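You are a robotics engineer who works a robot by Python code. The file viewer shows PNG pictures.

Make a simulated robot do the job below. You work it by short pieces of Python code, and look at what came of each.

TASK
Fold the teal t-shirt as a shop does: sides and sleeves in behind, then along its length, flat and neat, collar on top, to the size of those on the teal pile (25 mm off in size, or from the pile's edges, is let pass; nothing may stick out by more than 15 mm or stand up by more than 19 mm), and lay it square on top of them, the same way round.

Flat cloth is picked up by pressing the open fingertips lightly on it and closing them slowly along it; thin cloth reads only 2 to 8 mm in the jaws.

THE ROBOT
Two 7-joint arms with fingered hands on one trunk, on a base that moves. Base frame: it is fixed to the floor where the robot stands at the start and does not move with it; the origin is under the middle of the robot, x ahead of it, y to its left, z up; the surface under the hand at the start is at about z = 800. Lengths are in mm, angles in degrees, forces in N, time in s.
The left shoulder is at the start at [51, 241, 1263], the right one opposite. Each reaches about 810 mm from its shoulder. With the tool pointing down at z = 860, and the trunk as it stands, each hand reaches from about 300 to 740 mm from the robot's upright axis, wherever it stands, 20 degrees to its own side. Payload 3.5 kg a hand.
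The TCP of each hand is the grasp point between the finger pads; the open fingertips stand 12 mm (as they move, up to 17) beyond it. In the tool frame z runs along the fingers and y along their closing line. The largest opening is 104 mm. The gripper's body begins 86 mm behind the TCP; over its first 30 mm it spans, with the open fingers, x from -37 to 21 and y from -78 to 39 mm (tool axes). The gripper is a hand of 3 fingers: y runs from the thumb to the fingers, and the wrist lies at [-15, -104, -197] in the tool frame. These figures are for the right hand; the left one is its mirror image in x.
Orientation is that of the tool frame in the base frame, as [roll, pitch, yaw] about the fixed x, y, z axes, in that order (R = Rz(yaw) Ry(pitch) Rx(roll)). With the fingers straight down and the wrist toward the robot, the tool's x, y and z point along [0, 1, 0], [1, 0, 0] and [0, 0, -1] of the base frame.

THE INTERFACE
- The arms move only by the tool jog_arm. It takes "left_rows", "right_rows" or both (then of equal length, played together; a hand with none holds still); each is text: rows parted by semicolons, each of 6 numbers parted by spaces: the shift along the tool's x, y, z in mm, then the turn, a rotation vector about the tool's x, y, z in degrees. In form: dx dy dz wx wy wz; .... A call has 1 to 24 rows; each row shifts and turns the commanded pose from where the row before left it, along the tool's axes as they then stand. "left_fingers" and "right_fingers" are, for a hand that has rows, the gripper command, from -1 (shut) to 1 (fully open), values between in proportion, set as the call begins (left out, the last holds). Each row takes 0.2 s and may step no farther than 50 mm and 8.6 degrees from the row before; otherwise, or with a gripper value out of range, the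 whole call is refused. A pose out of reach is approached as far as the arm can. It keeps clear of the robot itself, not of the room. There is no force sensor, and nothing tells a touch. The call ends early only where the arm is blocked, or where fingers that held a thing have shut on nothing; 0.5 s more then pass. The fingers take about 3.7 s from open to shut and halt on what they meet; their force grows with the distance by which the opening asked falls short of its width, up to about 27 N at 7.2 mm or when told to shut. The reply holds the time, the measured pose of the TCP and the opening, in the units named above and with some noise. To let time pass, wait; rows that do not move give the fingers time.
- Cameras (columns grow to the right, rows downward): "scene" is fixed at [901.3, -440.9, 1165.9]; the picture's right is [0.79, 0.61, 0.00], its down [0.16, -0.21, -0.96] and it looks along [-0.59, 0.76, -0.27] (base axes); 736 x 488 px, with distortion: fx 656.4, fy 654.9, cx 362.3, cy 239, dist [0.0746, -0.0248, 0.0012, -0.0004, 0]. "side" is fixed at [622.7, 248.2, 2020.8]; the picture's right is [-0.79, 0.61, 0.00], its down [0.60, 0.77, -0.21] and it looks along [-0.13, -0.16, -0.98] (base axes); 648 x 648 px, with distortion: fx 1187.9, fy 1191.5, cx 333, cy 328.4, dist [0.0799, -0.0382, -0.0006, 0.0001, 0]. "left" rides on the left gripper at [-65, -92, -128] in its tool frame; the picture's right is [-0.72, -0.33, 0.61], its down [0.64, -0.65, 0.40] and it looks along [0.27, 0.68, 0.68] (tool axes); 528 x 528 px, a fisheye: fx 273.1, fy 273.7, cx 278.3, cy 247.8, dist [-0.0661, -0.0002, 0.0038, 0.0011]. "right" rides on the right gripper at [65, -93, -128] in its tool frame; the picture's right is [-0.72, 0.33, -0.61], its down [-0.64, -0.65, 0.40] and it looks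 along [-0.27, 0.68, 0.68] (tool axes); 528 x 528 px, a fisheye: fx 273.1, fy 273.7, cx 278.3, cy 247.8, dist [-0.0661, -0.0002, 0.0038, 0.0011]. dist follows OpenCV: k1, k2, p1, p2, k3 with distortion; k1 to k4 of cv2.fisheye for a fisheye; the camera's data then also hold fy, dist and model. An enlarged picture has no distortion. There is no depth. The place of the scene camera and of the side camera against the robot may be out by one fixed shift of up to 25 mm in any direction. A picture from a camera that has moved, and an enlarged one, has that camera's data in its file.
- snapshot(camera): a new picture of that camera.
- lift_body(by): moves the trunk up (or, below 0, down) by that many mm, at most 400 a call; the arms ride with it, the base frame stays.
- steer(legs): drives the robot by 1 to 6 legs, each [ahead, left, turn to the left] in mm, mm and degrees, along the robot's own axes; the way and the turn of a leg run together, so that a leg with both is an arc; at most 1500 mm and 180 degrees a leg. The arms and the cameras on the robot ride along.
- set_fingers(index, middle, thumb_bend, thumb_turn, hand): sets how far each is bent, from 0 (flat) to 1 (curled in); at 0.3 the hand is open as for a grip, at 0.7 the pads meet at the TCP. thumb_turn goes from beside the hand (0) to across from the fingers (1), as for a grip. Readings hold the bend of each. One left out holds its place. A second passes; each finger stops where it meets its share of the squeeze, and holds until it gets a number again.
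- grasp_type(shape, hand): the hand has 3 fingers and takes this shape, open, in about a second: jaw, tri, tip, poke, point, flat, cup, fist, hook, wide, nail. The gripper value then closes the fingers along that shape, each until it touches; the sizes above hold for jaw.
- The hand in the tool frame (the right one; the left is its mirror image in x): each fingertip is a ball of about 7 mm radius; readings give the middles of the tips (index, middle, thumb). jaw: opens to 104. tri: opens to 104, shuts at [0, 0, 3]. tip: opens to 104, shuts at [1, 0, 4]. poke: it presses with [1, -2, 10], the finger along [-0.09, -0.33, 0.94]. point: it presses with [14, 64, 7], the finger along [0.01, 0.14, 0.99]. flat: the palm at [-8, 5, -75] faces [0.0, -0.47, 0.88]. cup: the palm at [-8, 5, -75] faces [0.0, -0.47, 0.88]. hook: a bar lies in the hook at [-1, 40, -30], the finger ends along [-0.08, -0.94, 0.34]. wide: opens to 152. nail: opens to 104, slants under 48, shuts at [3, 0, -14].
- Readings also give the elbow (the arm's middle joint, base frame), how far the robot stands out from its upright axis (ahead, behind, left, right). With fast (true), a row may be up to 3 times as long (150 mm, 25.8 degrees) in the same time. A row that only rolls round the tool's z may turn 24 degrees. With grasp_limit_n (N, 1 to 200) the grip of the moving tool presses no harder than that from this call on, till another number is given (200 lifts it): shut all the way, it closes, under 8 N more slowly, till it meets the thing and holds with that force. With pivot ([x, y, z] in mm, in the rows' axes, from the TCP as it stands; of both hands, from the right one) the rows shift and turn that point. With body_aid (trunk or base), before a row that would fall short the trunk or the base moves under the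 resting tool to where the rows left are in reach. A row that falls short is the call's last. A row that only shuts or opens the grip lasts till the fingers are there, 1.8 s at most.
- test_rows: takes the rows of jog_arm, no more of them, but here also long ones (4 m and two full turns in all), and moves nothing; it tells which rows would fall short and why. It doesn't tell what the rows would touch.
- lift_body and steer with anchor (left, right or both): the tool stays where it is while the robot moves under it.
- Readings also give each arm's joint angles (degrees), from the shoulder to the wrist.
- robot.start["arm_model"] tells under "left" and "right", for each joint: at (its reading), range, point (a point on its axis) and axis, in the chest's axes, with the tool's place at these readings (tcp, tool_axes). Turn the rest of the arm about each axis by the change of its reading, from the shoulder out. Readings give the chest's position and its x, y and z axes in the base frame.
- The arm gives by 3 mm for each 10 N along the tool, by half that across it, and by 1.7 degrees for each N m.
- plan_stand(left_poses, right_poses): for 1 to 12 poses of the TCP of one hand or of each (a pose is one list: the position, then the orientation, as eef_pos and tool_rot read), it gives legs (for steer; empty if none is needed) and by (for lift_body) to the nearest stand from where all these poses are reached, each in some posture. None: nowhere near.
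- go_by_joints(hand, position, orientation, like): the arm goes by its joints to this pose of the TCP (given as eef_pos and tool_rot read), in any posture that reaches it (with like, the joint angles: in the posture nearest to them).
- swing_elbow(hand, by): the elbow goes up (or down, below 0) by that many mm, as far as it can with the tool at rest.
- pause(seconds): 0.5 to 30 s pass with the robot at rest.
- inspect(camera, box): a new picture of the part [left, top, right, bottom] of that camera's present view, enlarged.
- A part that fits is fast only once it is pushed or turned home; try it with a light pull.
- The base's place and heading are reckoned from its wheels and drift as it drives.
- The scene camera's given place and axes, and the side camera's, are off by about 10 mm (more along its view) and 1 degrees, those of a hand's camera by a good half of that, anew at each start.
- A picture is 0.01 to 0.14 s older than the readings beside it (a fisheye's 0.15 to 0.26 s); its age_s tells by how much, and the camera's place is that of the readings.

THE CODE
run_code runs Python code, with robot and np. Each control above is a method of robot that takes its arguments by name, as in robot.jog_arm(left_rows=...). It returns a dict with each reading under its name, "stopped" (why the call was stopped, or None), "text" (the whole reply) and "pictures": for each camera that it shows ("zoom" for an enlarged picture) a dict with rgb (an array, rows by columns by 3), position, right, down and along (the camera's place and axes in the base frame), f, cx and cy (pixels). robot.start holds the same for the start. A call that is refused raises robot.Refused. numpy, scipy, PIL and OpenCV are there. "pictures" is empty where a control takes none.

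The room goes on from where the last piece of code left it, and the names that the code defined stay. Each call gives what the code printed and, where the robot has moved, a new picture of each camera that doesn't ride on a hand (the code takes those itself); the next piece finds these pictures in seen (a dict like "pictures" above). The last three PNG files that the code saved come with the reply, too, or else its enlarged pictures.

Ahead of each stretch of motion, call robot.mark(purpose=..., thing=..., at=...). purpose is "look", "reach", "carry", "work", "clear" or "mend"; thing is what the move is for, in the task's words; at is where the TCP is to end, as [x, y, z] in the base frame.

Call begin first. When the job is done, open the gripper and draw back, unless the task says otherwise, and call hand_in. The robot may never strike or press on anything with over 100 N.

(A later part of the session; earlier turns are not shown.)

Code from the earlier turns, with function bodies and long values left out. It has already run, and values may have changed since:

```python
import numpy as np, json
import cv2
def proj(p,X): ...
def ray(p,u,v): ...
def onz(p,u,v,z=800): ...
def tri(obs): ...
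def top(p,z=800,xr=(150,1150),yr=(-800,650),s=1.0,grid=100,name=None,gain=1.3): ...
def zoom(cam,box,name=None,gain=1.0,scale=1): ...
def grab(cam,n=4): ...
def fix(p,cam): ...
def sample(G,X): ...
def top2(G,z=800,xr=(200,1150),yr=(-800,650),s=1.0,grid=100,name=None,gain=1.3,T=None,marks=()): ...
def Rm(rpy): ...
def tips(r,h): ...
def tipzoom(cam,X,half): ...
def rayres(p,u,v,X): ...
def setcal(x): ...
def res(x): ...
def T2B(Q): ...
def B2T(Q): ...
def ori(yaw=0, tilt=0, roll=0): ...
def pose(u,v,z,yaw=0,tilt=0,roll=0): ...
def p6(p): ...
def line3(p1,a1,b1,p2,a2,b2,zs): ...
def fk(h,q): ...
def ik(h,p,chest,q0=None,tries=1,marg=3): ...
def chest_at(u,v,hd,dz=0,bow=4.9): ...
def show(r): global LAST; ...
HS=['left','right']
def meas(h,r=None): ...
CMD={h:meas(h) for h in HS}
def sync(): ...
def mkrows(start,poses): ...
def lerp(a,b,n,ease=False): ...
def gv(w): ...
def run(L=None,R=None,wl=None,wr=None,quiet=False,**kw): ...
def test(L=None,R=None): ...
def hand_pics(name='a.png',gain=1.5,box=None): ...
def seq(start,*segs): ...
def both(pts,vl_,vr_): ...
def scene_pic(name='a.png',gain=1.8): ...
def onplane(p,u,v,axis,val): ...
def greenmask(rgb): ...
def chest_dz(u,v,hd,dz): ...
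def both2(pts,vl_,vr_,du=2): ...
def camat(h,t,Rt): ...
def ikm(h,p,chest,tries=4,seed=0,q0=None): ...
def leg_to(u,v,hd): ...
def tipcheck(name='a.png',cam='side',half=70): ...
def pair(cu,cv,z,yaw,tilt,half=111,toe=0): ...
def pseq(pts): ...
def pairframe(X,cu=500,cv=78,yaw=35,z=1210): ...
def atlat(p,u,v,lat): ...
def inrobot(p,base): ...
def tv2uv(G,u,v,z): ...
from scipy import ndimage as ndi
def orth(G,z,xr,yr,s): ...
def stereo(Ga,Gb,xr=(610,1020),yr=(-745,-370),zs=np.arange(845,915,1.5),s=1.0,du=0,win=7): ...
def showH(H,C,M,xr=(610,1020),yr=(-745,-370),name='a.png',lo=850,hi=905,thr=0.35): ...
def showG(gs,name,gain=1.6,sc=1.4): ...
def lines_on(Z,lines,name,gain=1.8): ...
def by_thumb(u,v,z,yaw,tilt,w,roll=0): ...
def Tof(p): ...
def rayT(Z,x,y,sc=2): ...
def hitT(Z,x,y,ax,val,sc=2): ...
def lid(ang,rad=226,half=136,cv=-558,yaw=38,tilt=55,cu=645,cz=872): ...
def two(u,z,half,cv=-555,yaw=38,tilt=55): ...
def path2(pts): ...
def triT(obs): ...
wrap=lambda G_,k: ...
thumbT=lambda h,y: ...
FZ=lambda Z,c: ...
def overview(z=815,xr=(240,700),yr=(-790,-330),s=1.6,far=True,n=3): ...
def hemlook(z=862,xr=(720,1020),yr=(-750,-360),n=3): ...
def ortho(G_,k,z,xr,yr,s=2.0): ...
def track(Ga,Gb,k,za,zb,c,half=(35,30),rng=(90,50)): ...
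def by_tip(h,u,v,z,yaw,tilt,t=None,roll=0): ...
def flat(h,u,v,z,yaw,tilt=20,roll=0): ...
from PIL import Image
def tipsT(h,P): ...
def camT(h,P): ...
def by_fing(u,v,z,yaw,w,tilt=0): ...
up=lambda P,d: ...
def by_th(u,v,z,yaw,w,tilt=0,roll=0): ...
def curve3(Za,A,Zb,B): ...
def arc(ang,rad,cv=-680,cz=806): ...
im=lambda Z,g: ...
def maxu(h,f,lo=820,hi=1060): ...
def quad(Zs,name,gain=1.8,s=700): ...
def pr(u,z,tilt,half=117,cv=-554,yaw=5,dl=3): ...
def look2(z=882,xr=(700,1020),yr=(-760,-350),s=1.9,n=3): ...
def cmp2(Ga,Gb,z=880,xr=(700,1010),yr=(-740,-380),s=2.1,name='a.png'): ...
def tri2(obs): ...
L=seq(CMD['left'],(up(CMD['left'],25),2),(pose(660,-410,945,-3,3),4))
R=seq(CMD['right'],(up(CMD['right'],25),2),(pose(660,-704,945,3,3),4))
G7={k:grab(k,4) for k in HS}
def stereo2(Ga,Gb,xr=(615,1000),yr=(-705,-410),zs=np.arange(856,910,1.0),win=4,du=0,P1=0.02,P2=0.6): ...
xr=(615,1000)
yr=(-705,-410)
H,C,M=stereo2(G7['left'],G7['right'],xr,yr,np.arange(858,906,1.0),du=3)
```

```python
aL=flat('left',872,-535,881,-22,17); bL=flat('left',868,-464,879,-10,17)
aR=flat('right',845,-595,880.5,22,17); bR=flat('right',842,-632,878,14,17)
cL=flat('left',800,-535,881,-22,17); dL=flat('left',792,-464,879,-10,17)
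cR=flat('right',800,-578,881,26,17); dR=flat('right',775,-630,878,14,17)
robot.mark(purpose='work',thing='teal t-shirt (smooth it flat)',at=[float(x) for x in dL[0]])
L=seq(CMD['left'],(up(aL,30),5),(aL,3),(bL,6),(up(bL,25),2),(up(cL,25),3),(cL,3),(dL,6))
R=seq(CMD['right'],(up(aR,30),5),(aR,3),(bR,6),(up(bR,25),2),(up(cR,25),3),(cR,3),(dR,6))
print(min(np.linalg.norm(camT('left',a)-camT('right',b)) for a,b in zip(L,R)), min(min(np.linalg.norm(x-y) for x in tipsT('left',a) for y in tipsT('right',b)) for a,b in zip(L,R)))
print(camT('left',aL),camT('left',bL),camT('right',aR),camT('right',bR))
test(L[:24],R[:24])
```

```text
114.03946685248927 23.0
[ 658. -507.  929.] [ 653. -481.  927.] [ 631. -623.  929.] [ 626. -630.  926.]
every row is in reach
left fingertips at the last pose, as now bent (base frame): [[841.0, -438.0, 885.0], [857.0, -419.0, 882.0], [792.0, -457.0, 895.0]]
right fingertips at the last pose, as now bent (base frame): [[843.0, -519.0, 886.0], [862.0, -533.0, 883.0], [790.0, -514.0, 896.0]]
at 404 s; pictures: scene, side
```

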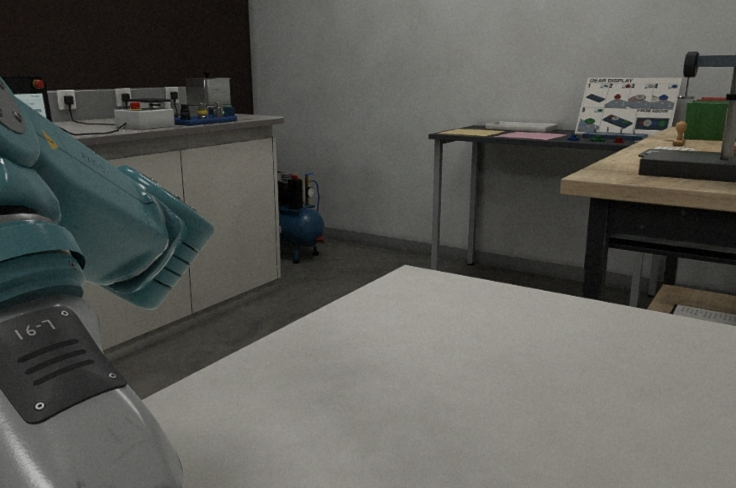

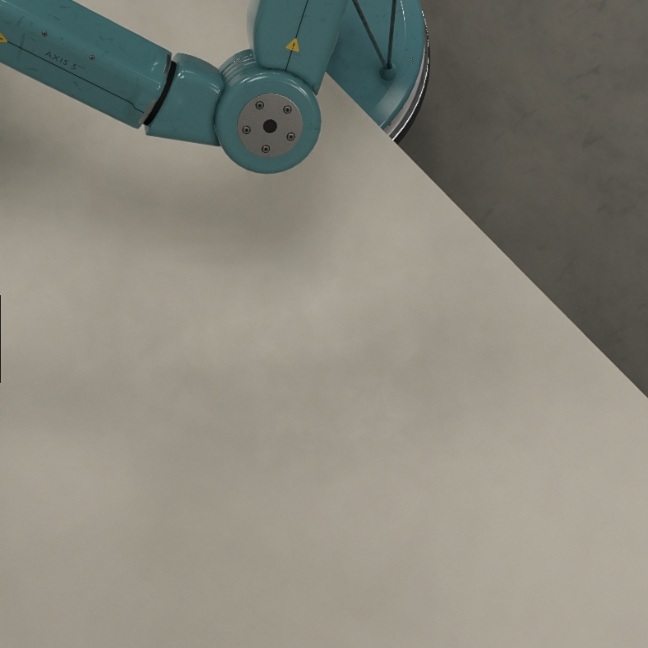

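```python
cR=flat('right',800,-587,881,26,17)
mL=lerp(aL,bL,2)[0]; mR=lerp(aR,bR,2)[0]
L=seq(CMD['left'],(up(aL,30),5),(aL,3),(mL,3)); R=seq(CMD['right'],(up(aR,30),5),(aR,3),(mR,3))
r=run(L,R)
print(tipsT('left',meas('left')),tipsT('right',meas('right')))
G8=look2(z=884,xr=(660,1000))
```

```text
left T [ 792.8 -465.5  832.4] rot [162.9, -0.1, 79.2] w 96.0 q [55.0, 12.2, -53.8, 63.5, 14.8, -41.3, 35.4] elb [ 415. -250. 1013.] tips [[-11.5, 95.3, -25.0], [9.7, 106.0, -20.0], [-40.6, 57.1, -47.0]]
right T [ 767.3 -647.6  832.9] rot [163.3, -0.3, 113.3] w 96.0 q [44.0, 14.6, -36.2, 74.1, 20.0, -45.1, 14.4] elb [ 371. -831.  979.] tips [[11.8, 96.6, -24.7], [-9.6, 105.4, -18.7], [40.2, 57.0, -46.4]]
stopped None t 406.6 base [160.7, -516.3, 4.4] chest [ 159. -529. 1205.] bow 7.4 [-299.0, 455.0]
[[ 870. -500.  884.]
 [ 887. -483.  883.]
 [ 821. -516.  894.]] [[ 845. -610.  884.]
 [ 861. -627.  881.]
 [ 794. -597.  894.]]
at 407 s; pictures: scene, side, b.png, a.png
```

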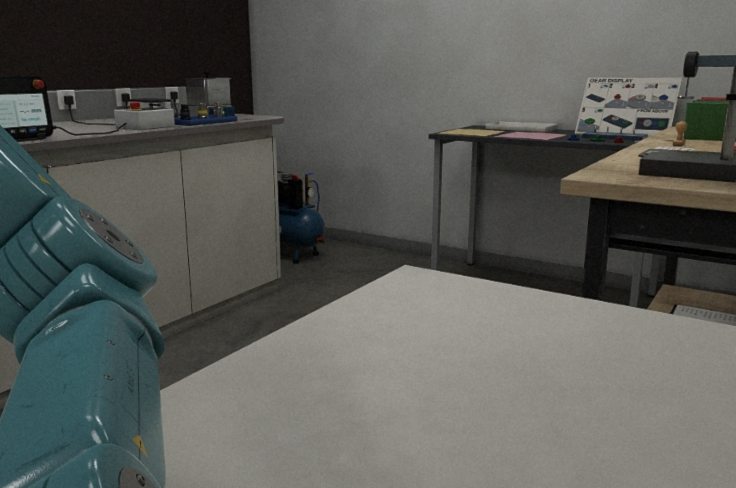

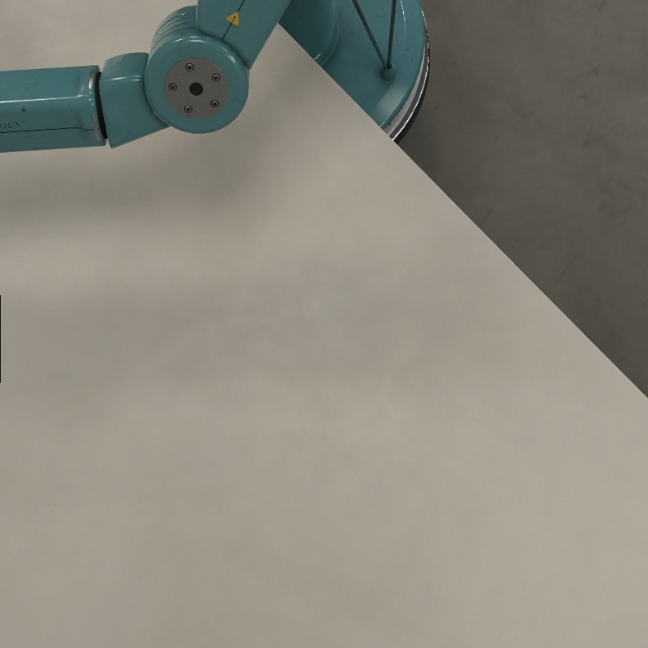

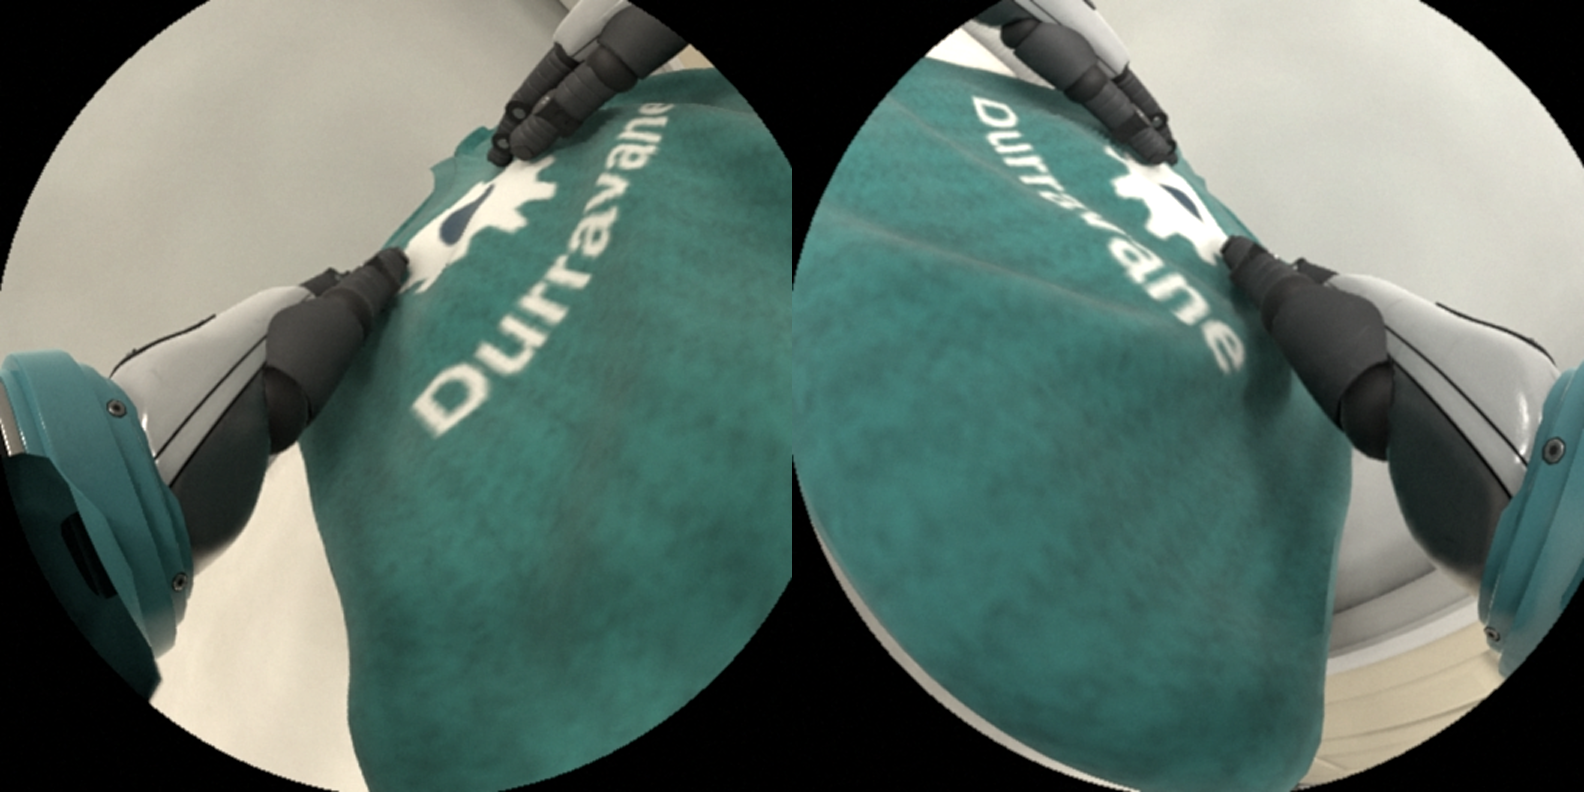

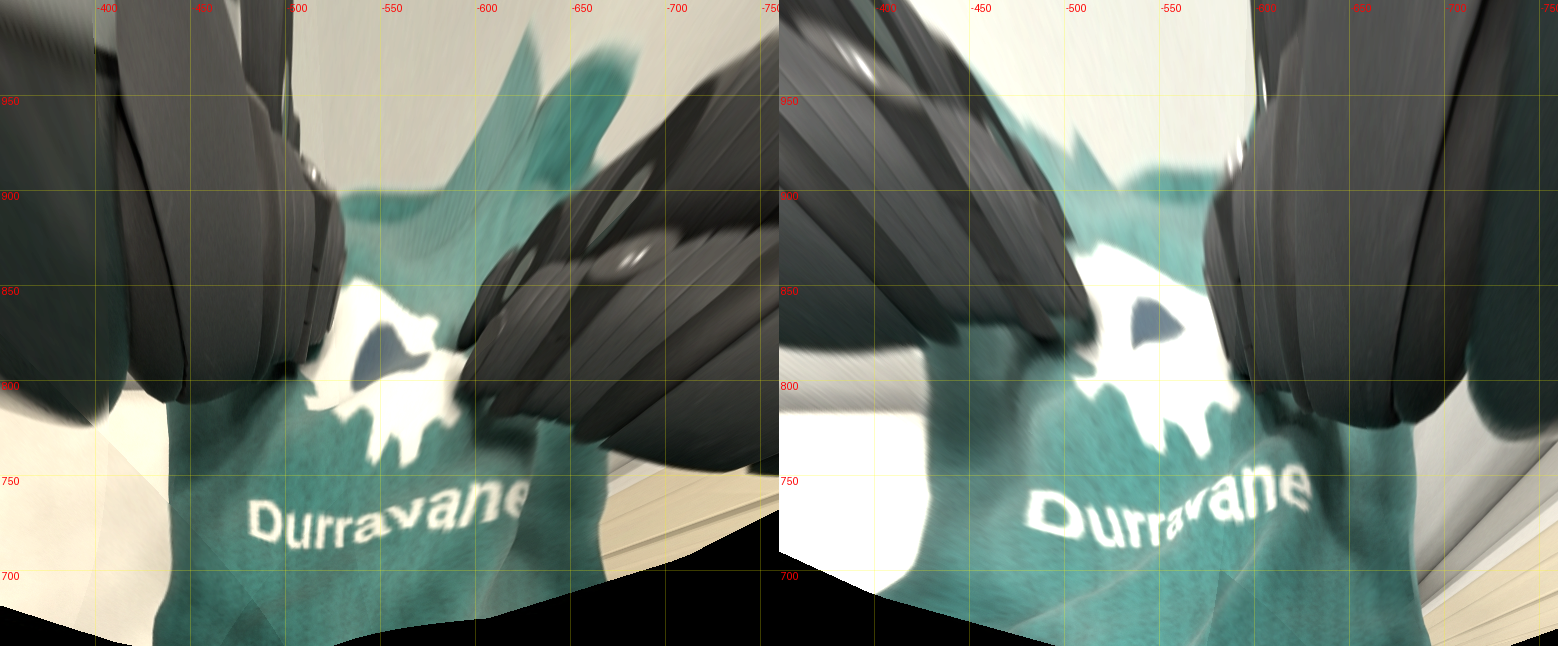

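```python
L=seq(CMD['left'],(bL,3),(up(bL,25),2),(up(cL,25),3),(cL,3),(dL,6),(up(dL,30),2),(pose(740,-400,950,-3,0),4))
R=seq(CMD['right'],(bR,3),(up(bR,25),2),(up(cR,25),3),(cR,3),(dR,6),(up(dR,30),2),(pose(740,-714,950,3,0),4))
test(L,R)
r=run(L,R)
G9={k:grab(k,4) for k in HS}
Image.fromarray(np.hstack([np.array(top2(G9[k],z=878,xr=(600,1020),yr=(-760,-350),s=1.9,grid=50,T=T2B,name=None,gain=1.8)) for k in HS])).save('a.png')
best=[]
for du in (-1,1,3,5):
    H,C,M=stereo2(G9['left'],G9['right'],(740,900),(-660,-460),np.arange(864,902,1.5),du=du)
    best.append((C[M].mean(),du)); print(du,C[M].mean().round(3),np.median(H[M]))
du=max(best)[1]
H,C,M=stereo2(G9['left'],G9['right'],xr,yr,np.arange(858,906,1.0),du=du)
showH(H,C,M,xr,yr,'c.png',860,905,thr=0.25)
```

```text
every row is in reach
left fingertips at the last pose, as now bent (base frame): [[869.0, -339.0, 975.0], [878.0, -317.0, 970.0], [831.0, -370.0, 997.0]]
right fingertips at the last pose, as now bent (base frame): [[895.0, -619.0, 976.0], [907.0, -638.0, 970.0], [852.0, -596.0, 998.0]]
left T [ 739.7 -400.   950.4] rot [180.0, -0.1, 92.4] w 96.0 q [61.8, 18.3, -43.4, 84.9, 26.1, -85.4, 36.7] elb [ 432. -215. 1049.] tips [[-11.5, 95.3, -25.0], [11.0, 106.1, -19.1], [-40.6, 57.1, -47.0]]
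right T [ 739.7 -713.2  951.8] rot [-179.7, 0.0, 98.2] w 96.0 q [55.5, 15.8, -27.9, 85.3, 21.2, -87.5, 22.3] elb [ 411. -841. 1025.] tips [[11.8, 96.6, -24.7], [-10.2, 105.9, -19.6], [40.2, 57.0, -46.4]]
stopped None t 411.7 base [160.6, -516.3, 4.4] chest [ 159. -529. 1205.] bow 7.4 [-299.0, 455.0]
-1 0.437 880.5
1 0.631 882.0
3 0.631 882.0
5 0.425 883.5
at 412 s; pictures: scene, side, a.png, c.png
```

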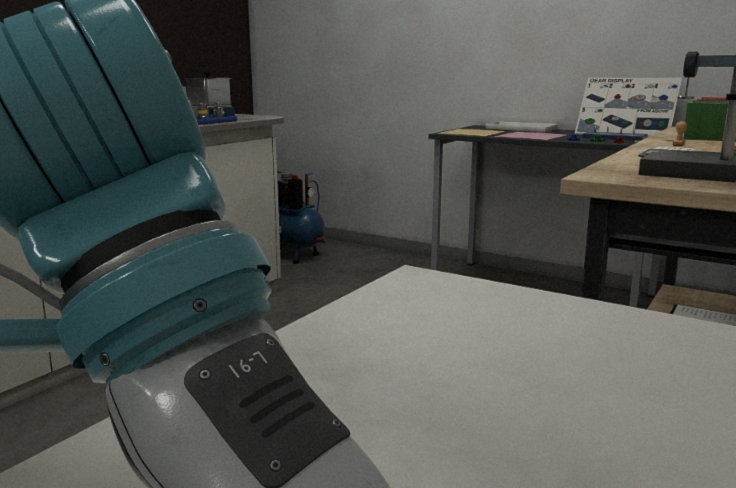

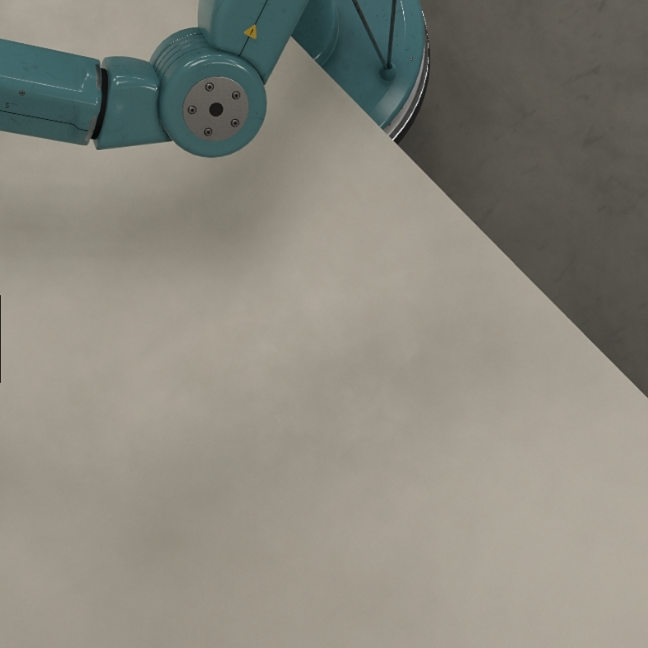

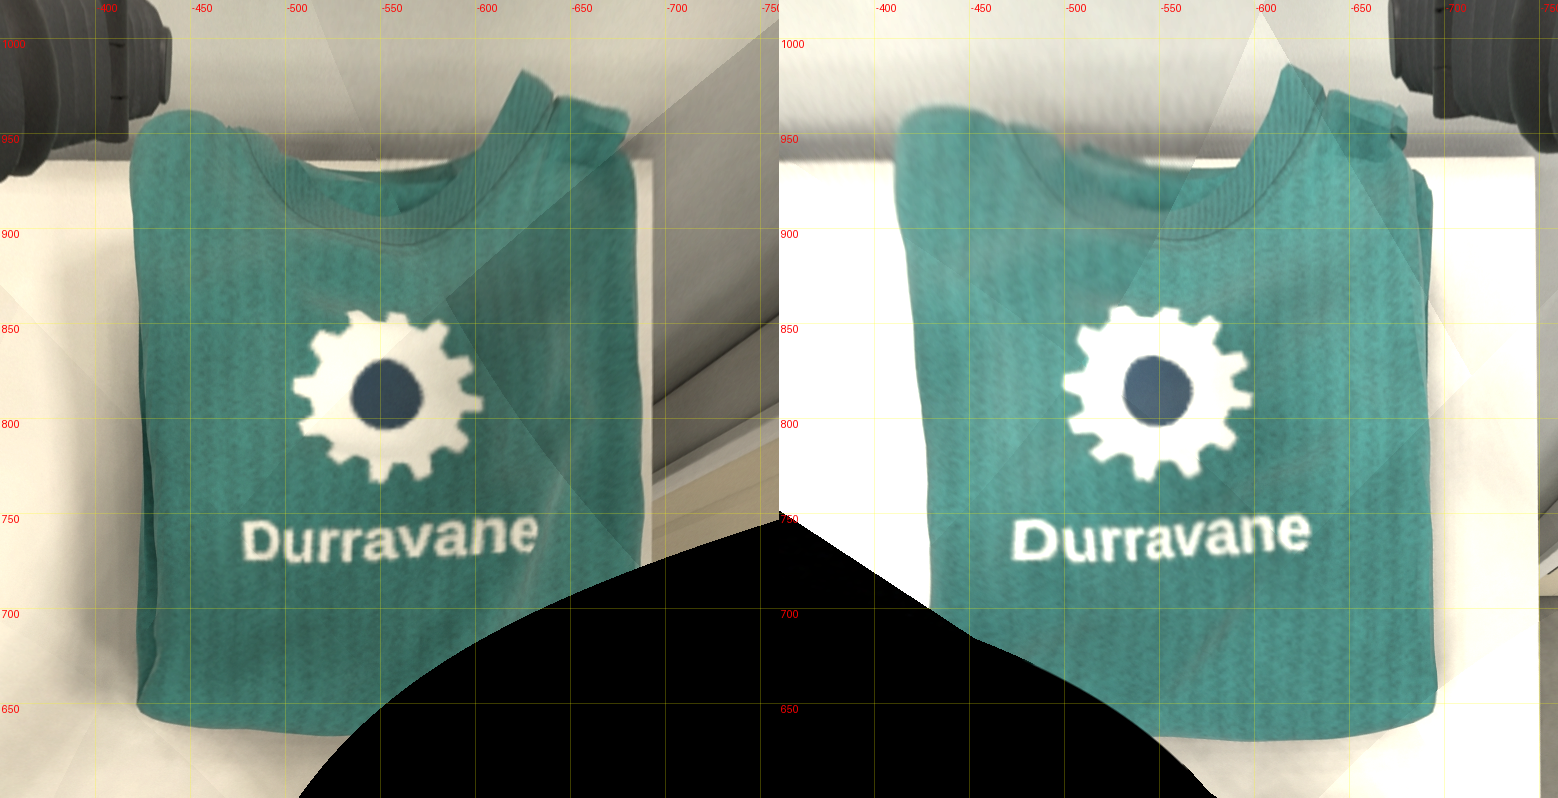

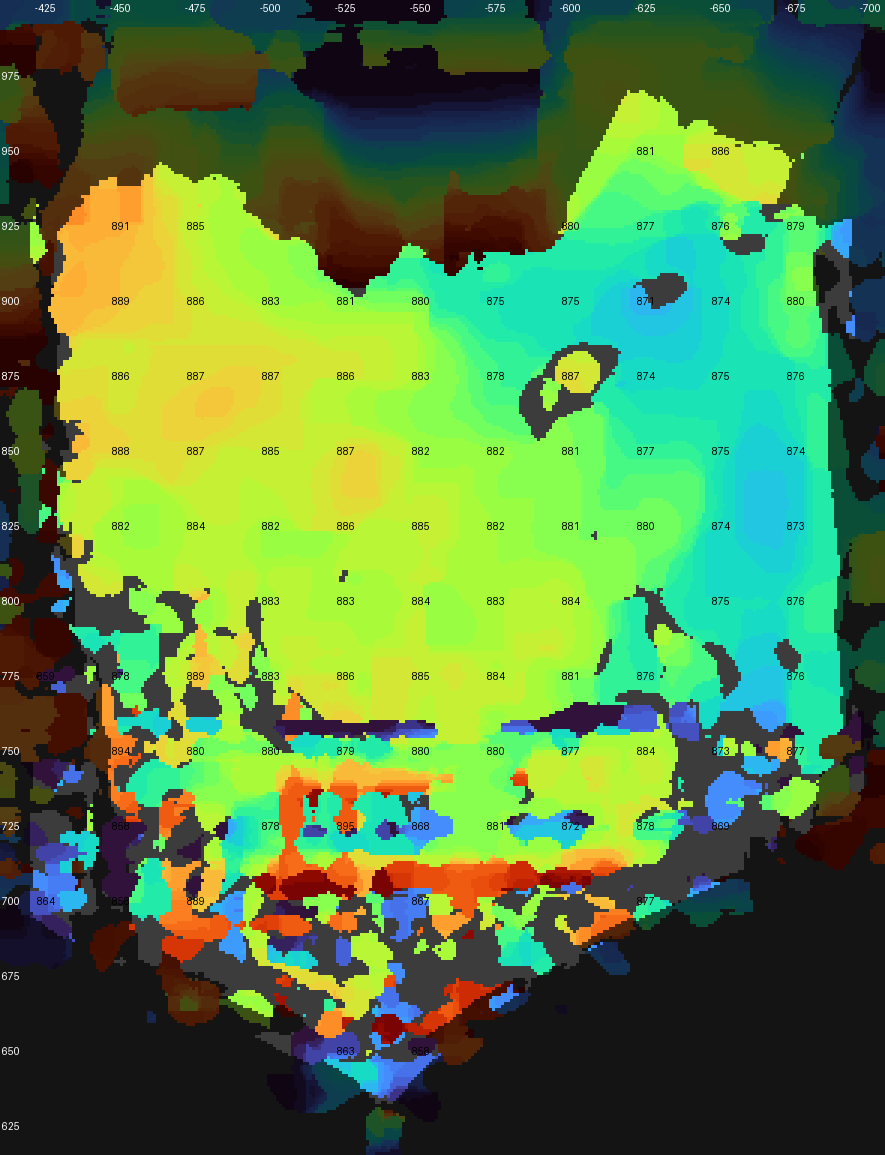

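```python
H1=zoom('left',(265,125,375,235),None); H2=zoom('right',(130,60,230,160),None)
H3=zoom('left',(320,80,420,180),None); H4=zoom('right',(190,110,300,220),None)
quad([H1,H2,H3,H4],'a.png',gain=2.1,s=792)
```

```text
at 412 s; pictures: a.png
```

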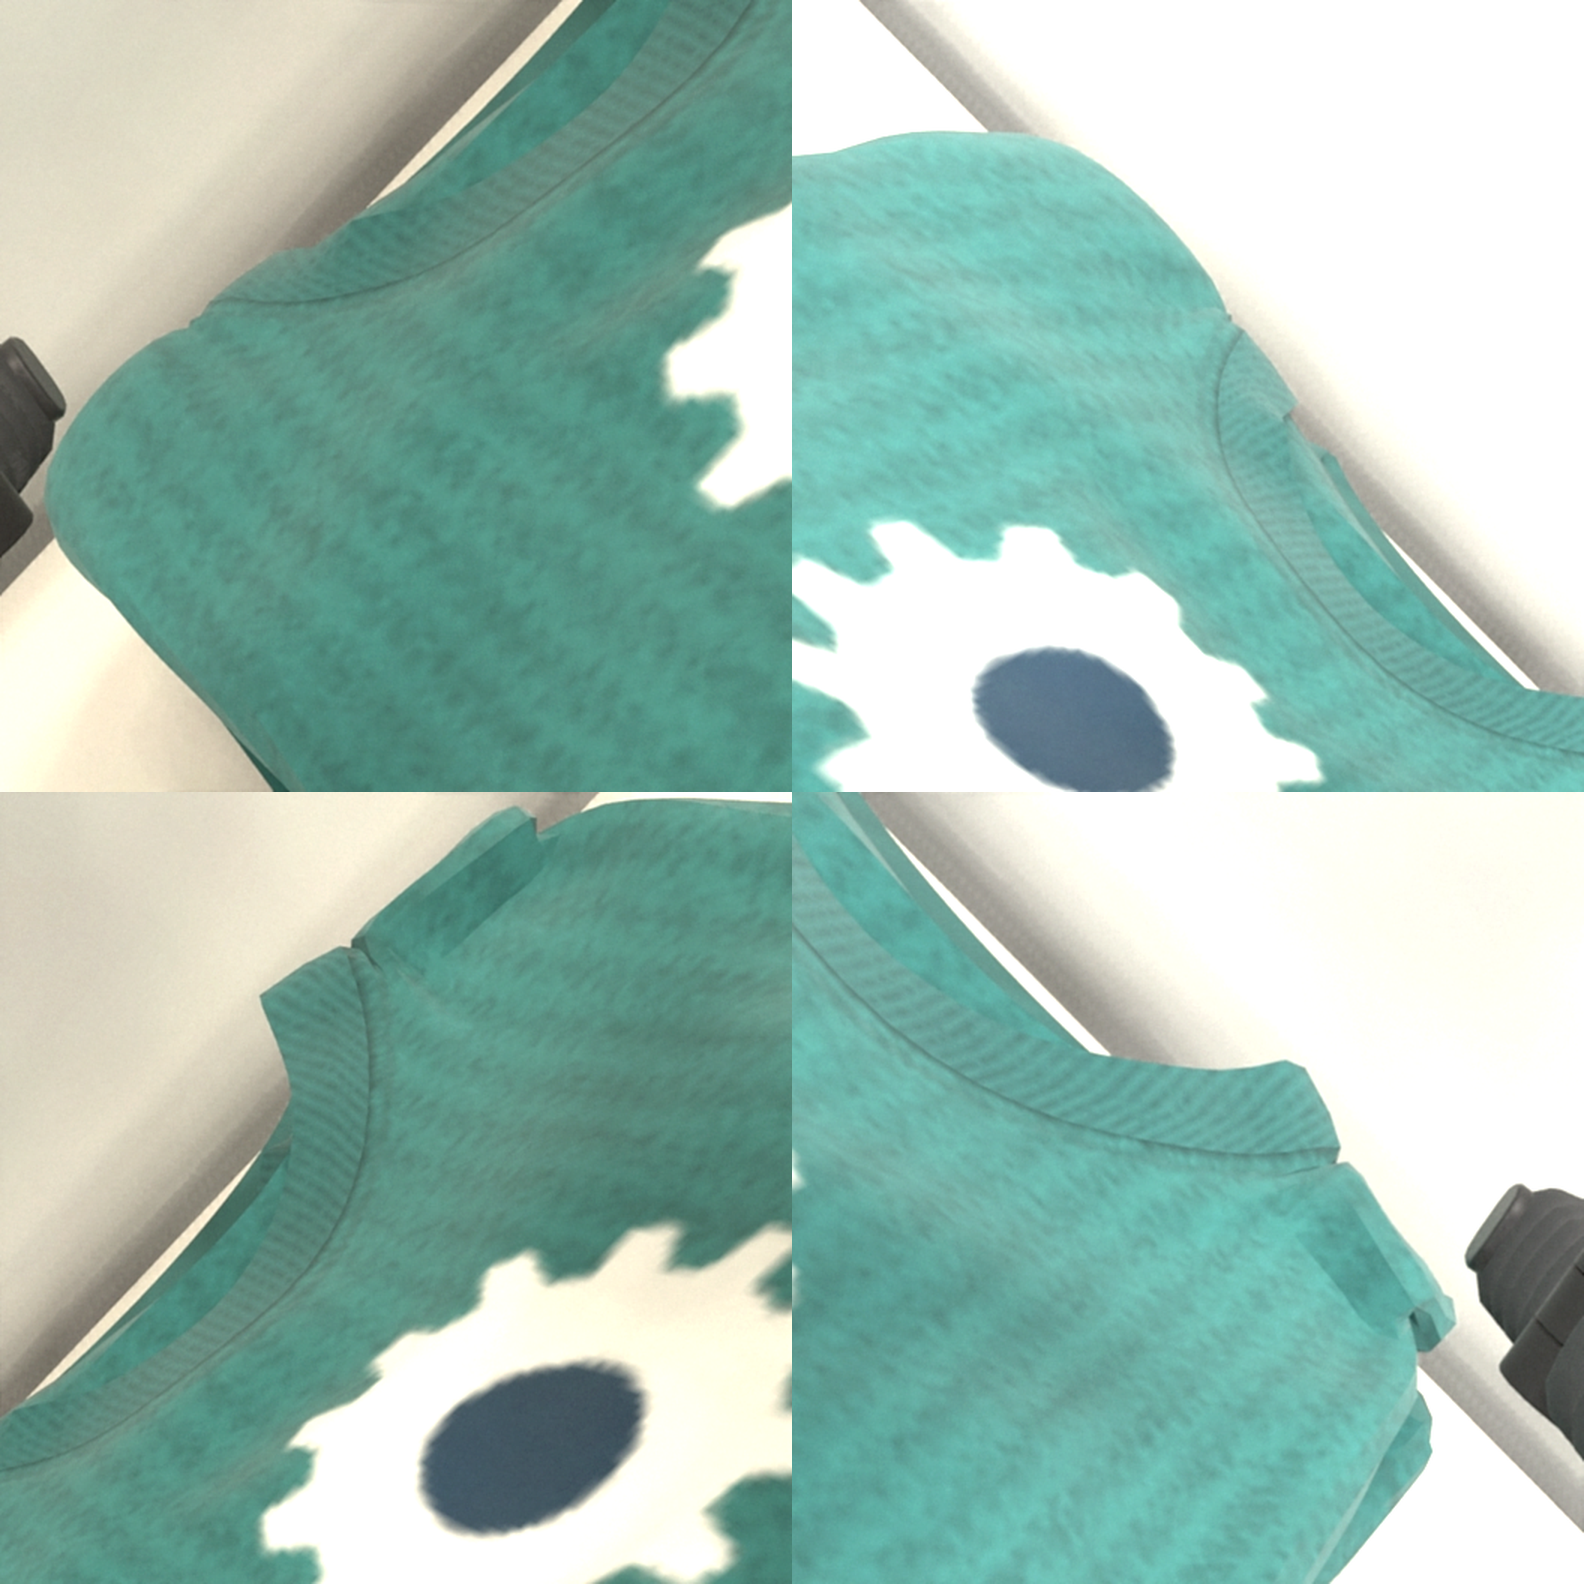

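```python
robot.mark(purpose='reach',thing='teal t-shirt (left shoulder, to free its tucked edge)',at=[float(x) for x in T2B([920,-472,882])])
r=robot.grasp_type(shape='jaw',hand='left'); LAST=r
L=seq(CMD['left'],(pose(800,-440,945,-8,10),3)); R=seq(CMD['right'],(pose(715,-700,935,15,10),3))
r=run(L,R,wl=30,quiet=True)
Gpre={k:grab(k,3) for k in HS}; Ppre={h:meas(h) for h in HS}
r=robot.steer(legs=[[0,0,-22]],anchor='both'); LAST=r; sync(); show(r)
Gpost={k:grab(k,3) for k in HS}
cmp2(Gpre,Gpost,z=882,xr=(680,1010),yr=(-740,-380),s=2.1)
```

```text
left T [ 798.5 -432.8  944.9] rot [170.1, 0.0, 88.0] w 28.1 q [45.4, 45.1, -31.1, 100.6, 24.8, -75.9, 44.5] elb [ 486. -201. 1042.] tips [[-6.3, 22.0, 3.0], [10.9, 22.5, 4.2], [-0.1, -22.6, 2.6]]
right T [ 716.2 -692.2  936.3] rot [170.1, 0.0, 111.0] w 96.0 q [59.5, -5.6, -40.3, 67.5, 26.1, -64.2, 4.8] elb [ 332. -825. 1036.] tips [[11.8, 96.6, -24.7], [-10.2, 105.9, -19.6], [40.2, 57.0, -46.4]]
stopped None t 417.6 base [156.2, -514.8, -17.2] chest [ 155. -545. 1205.] bow 7.4 [-299.0, 455.0]
at 418 s; pictures: scene, side, a.png
```

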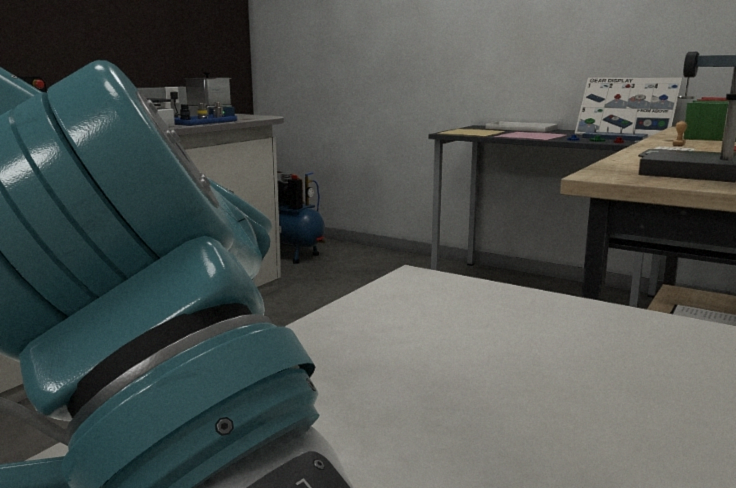

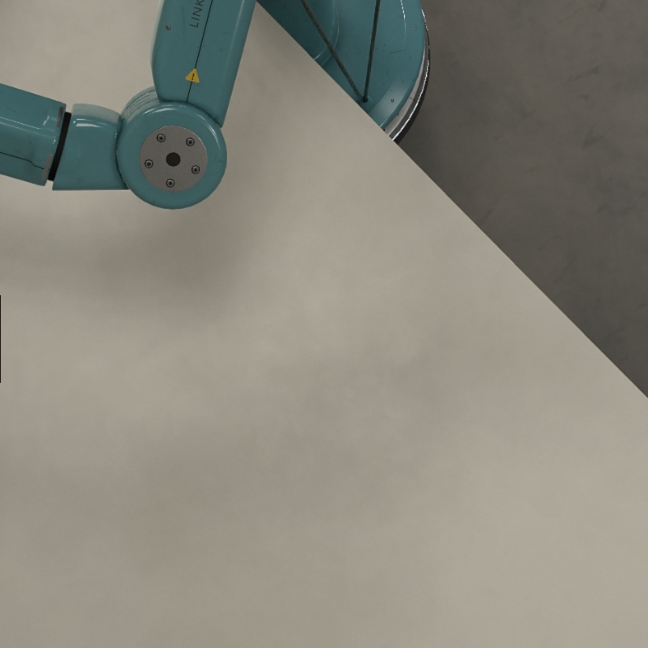

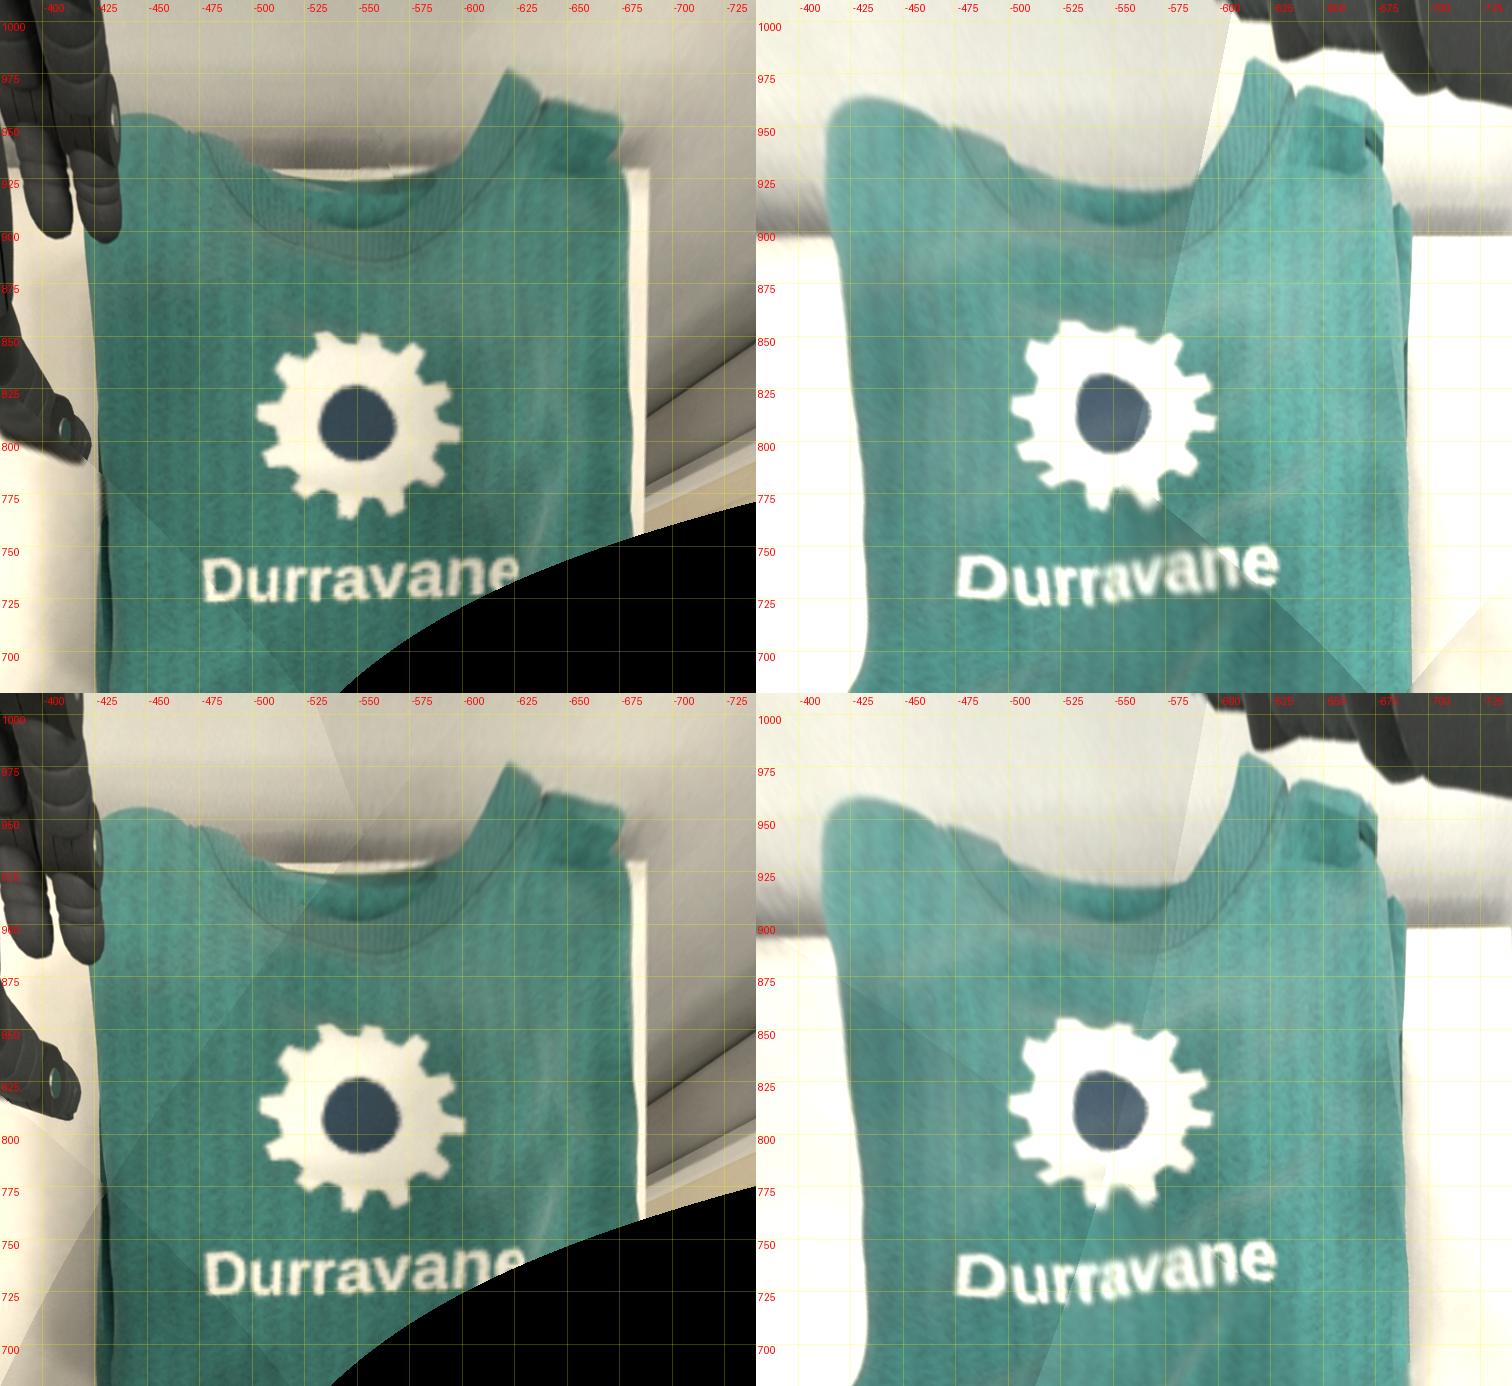

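```python
P=pose(913,-470,884,-8,6)
L=seq(CMD['left'],(up(P,22),4),(P,4))
print(tipsT('left',P)); test(L,None)
r=run(L,None,quiet=True)
print(tipsT('left',meas('left')),r['left_gripper_width'])
ZL=zoom('left',(230,170,410,350),None); ZLx=zoom('right',(130,60,250,180),None)
r=run([CMD['left']]*6,None,wl=0,grasp_limit_n=14)
ZL2=zoom('left',(230,170,410,350),None); ZLx2=zoom('right',(130,60,250,180),None)
quad([ZL,ZLx,ZL2,ZLx2],'a.png',gain=1.9)
hand_pics('c.png',1.6);
```

```text
[[ 934. -479.  883.]
 [ 937. -462.  882.]
 [ 891. -467.  879.]]
every row is in reach
left fingertips at the last pose, as now bent (base frame): [[973.0, -393.0, 882.0], [974.0, -376.0, 882.0], [929.0, -384.0, 879.0]]
[[ 934. -480.  884.]
 [ 937. -463.  883.]
 [ 891. -467.  880.]] 30.5
left T [ 912.9 -470.1  884.7] rot [173.9, 0.0, 87.1] w 0.0 q [64.8, 24.6, -36.1, 47.3, 25.7, -54.1, 25.5] elb [ 537. -322. 1071.] tips [[-9.0, -4.3, 1.8], [12.2, 0.9, 5.0], [1.0, -4.8, 3.0]]
right T [ 716.  -692.4  936.4] rot [170.1, 0.0, 110.9] w 96.0 q [59.5, -5.6, -40.3, 67.5, 26.0, -64.2, 4.9] elb [ 332. -825. 1036.] tips [[11.8, 96.6, -24.7], [-10.2, 105.9, -19.6], [40.2, 57.0, -46.4]]
stopped None t 423.1 base [156.2, -514.8, -17.2] chest [ 155. -545. 1205.] bow 7.4 [-299.0, 455.0]
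at 423 s; pictures: scene, side, a.png, c.png
```

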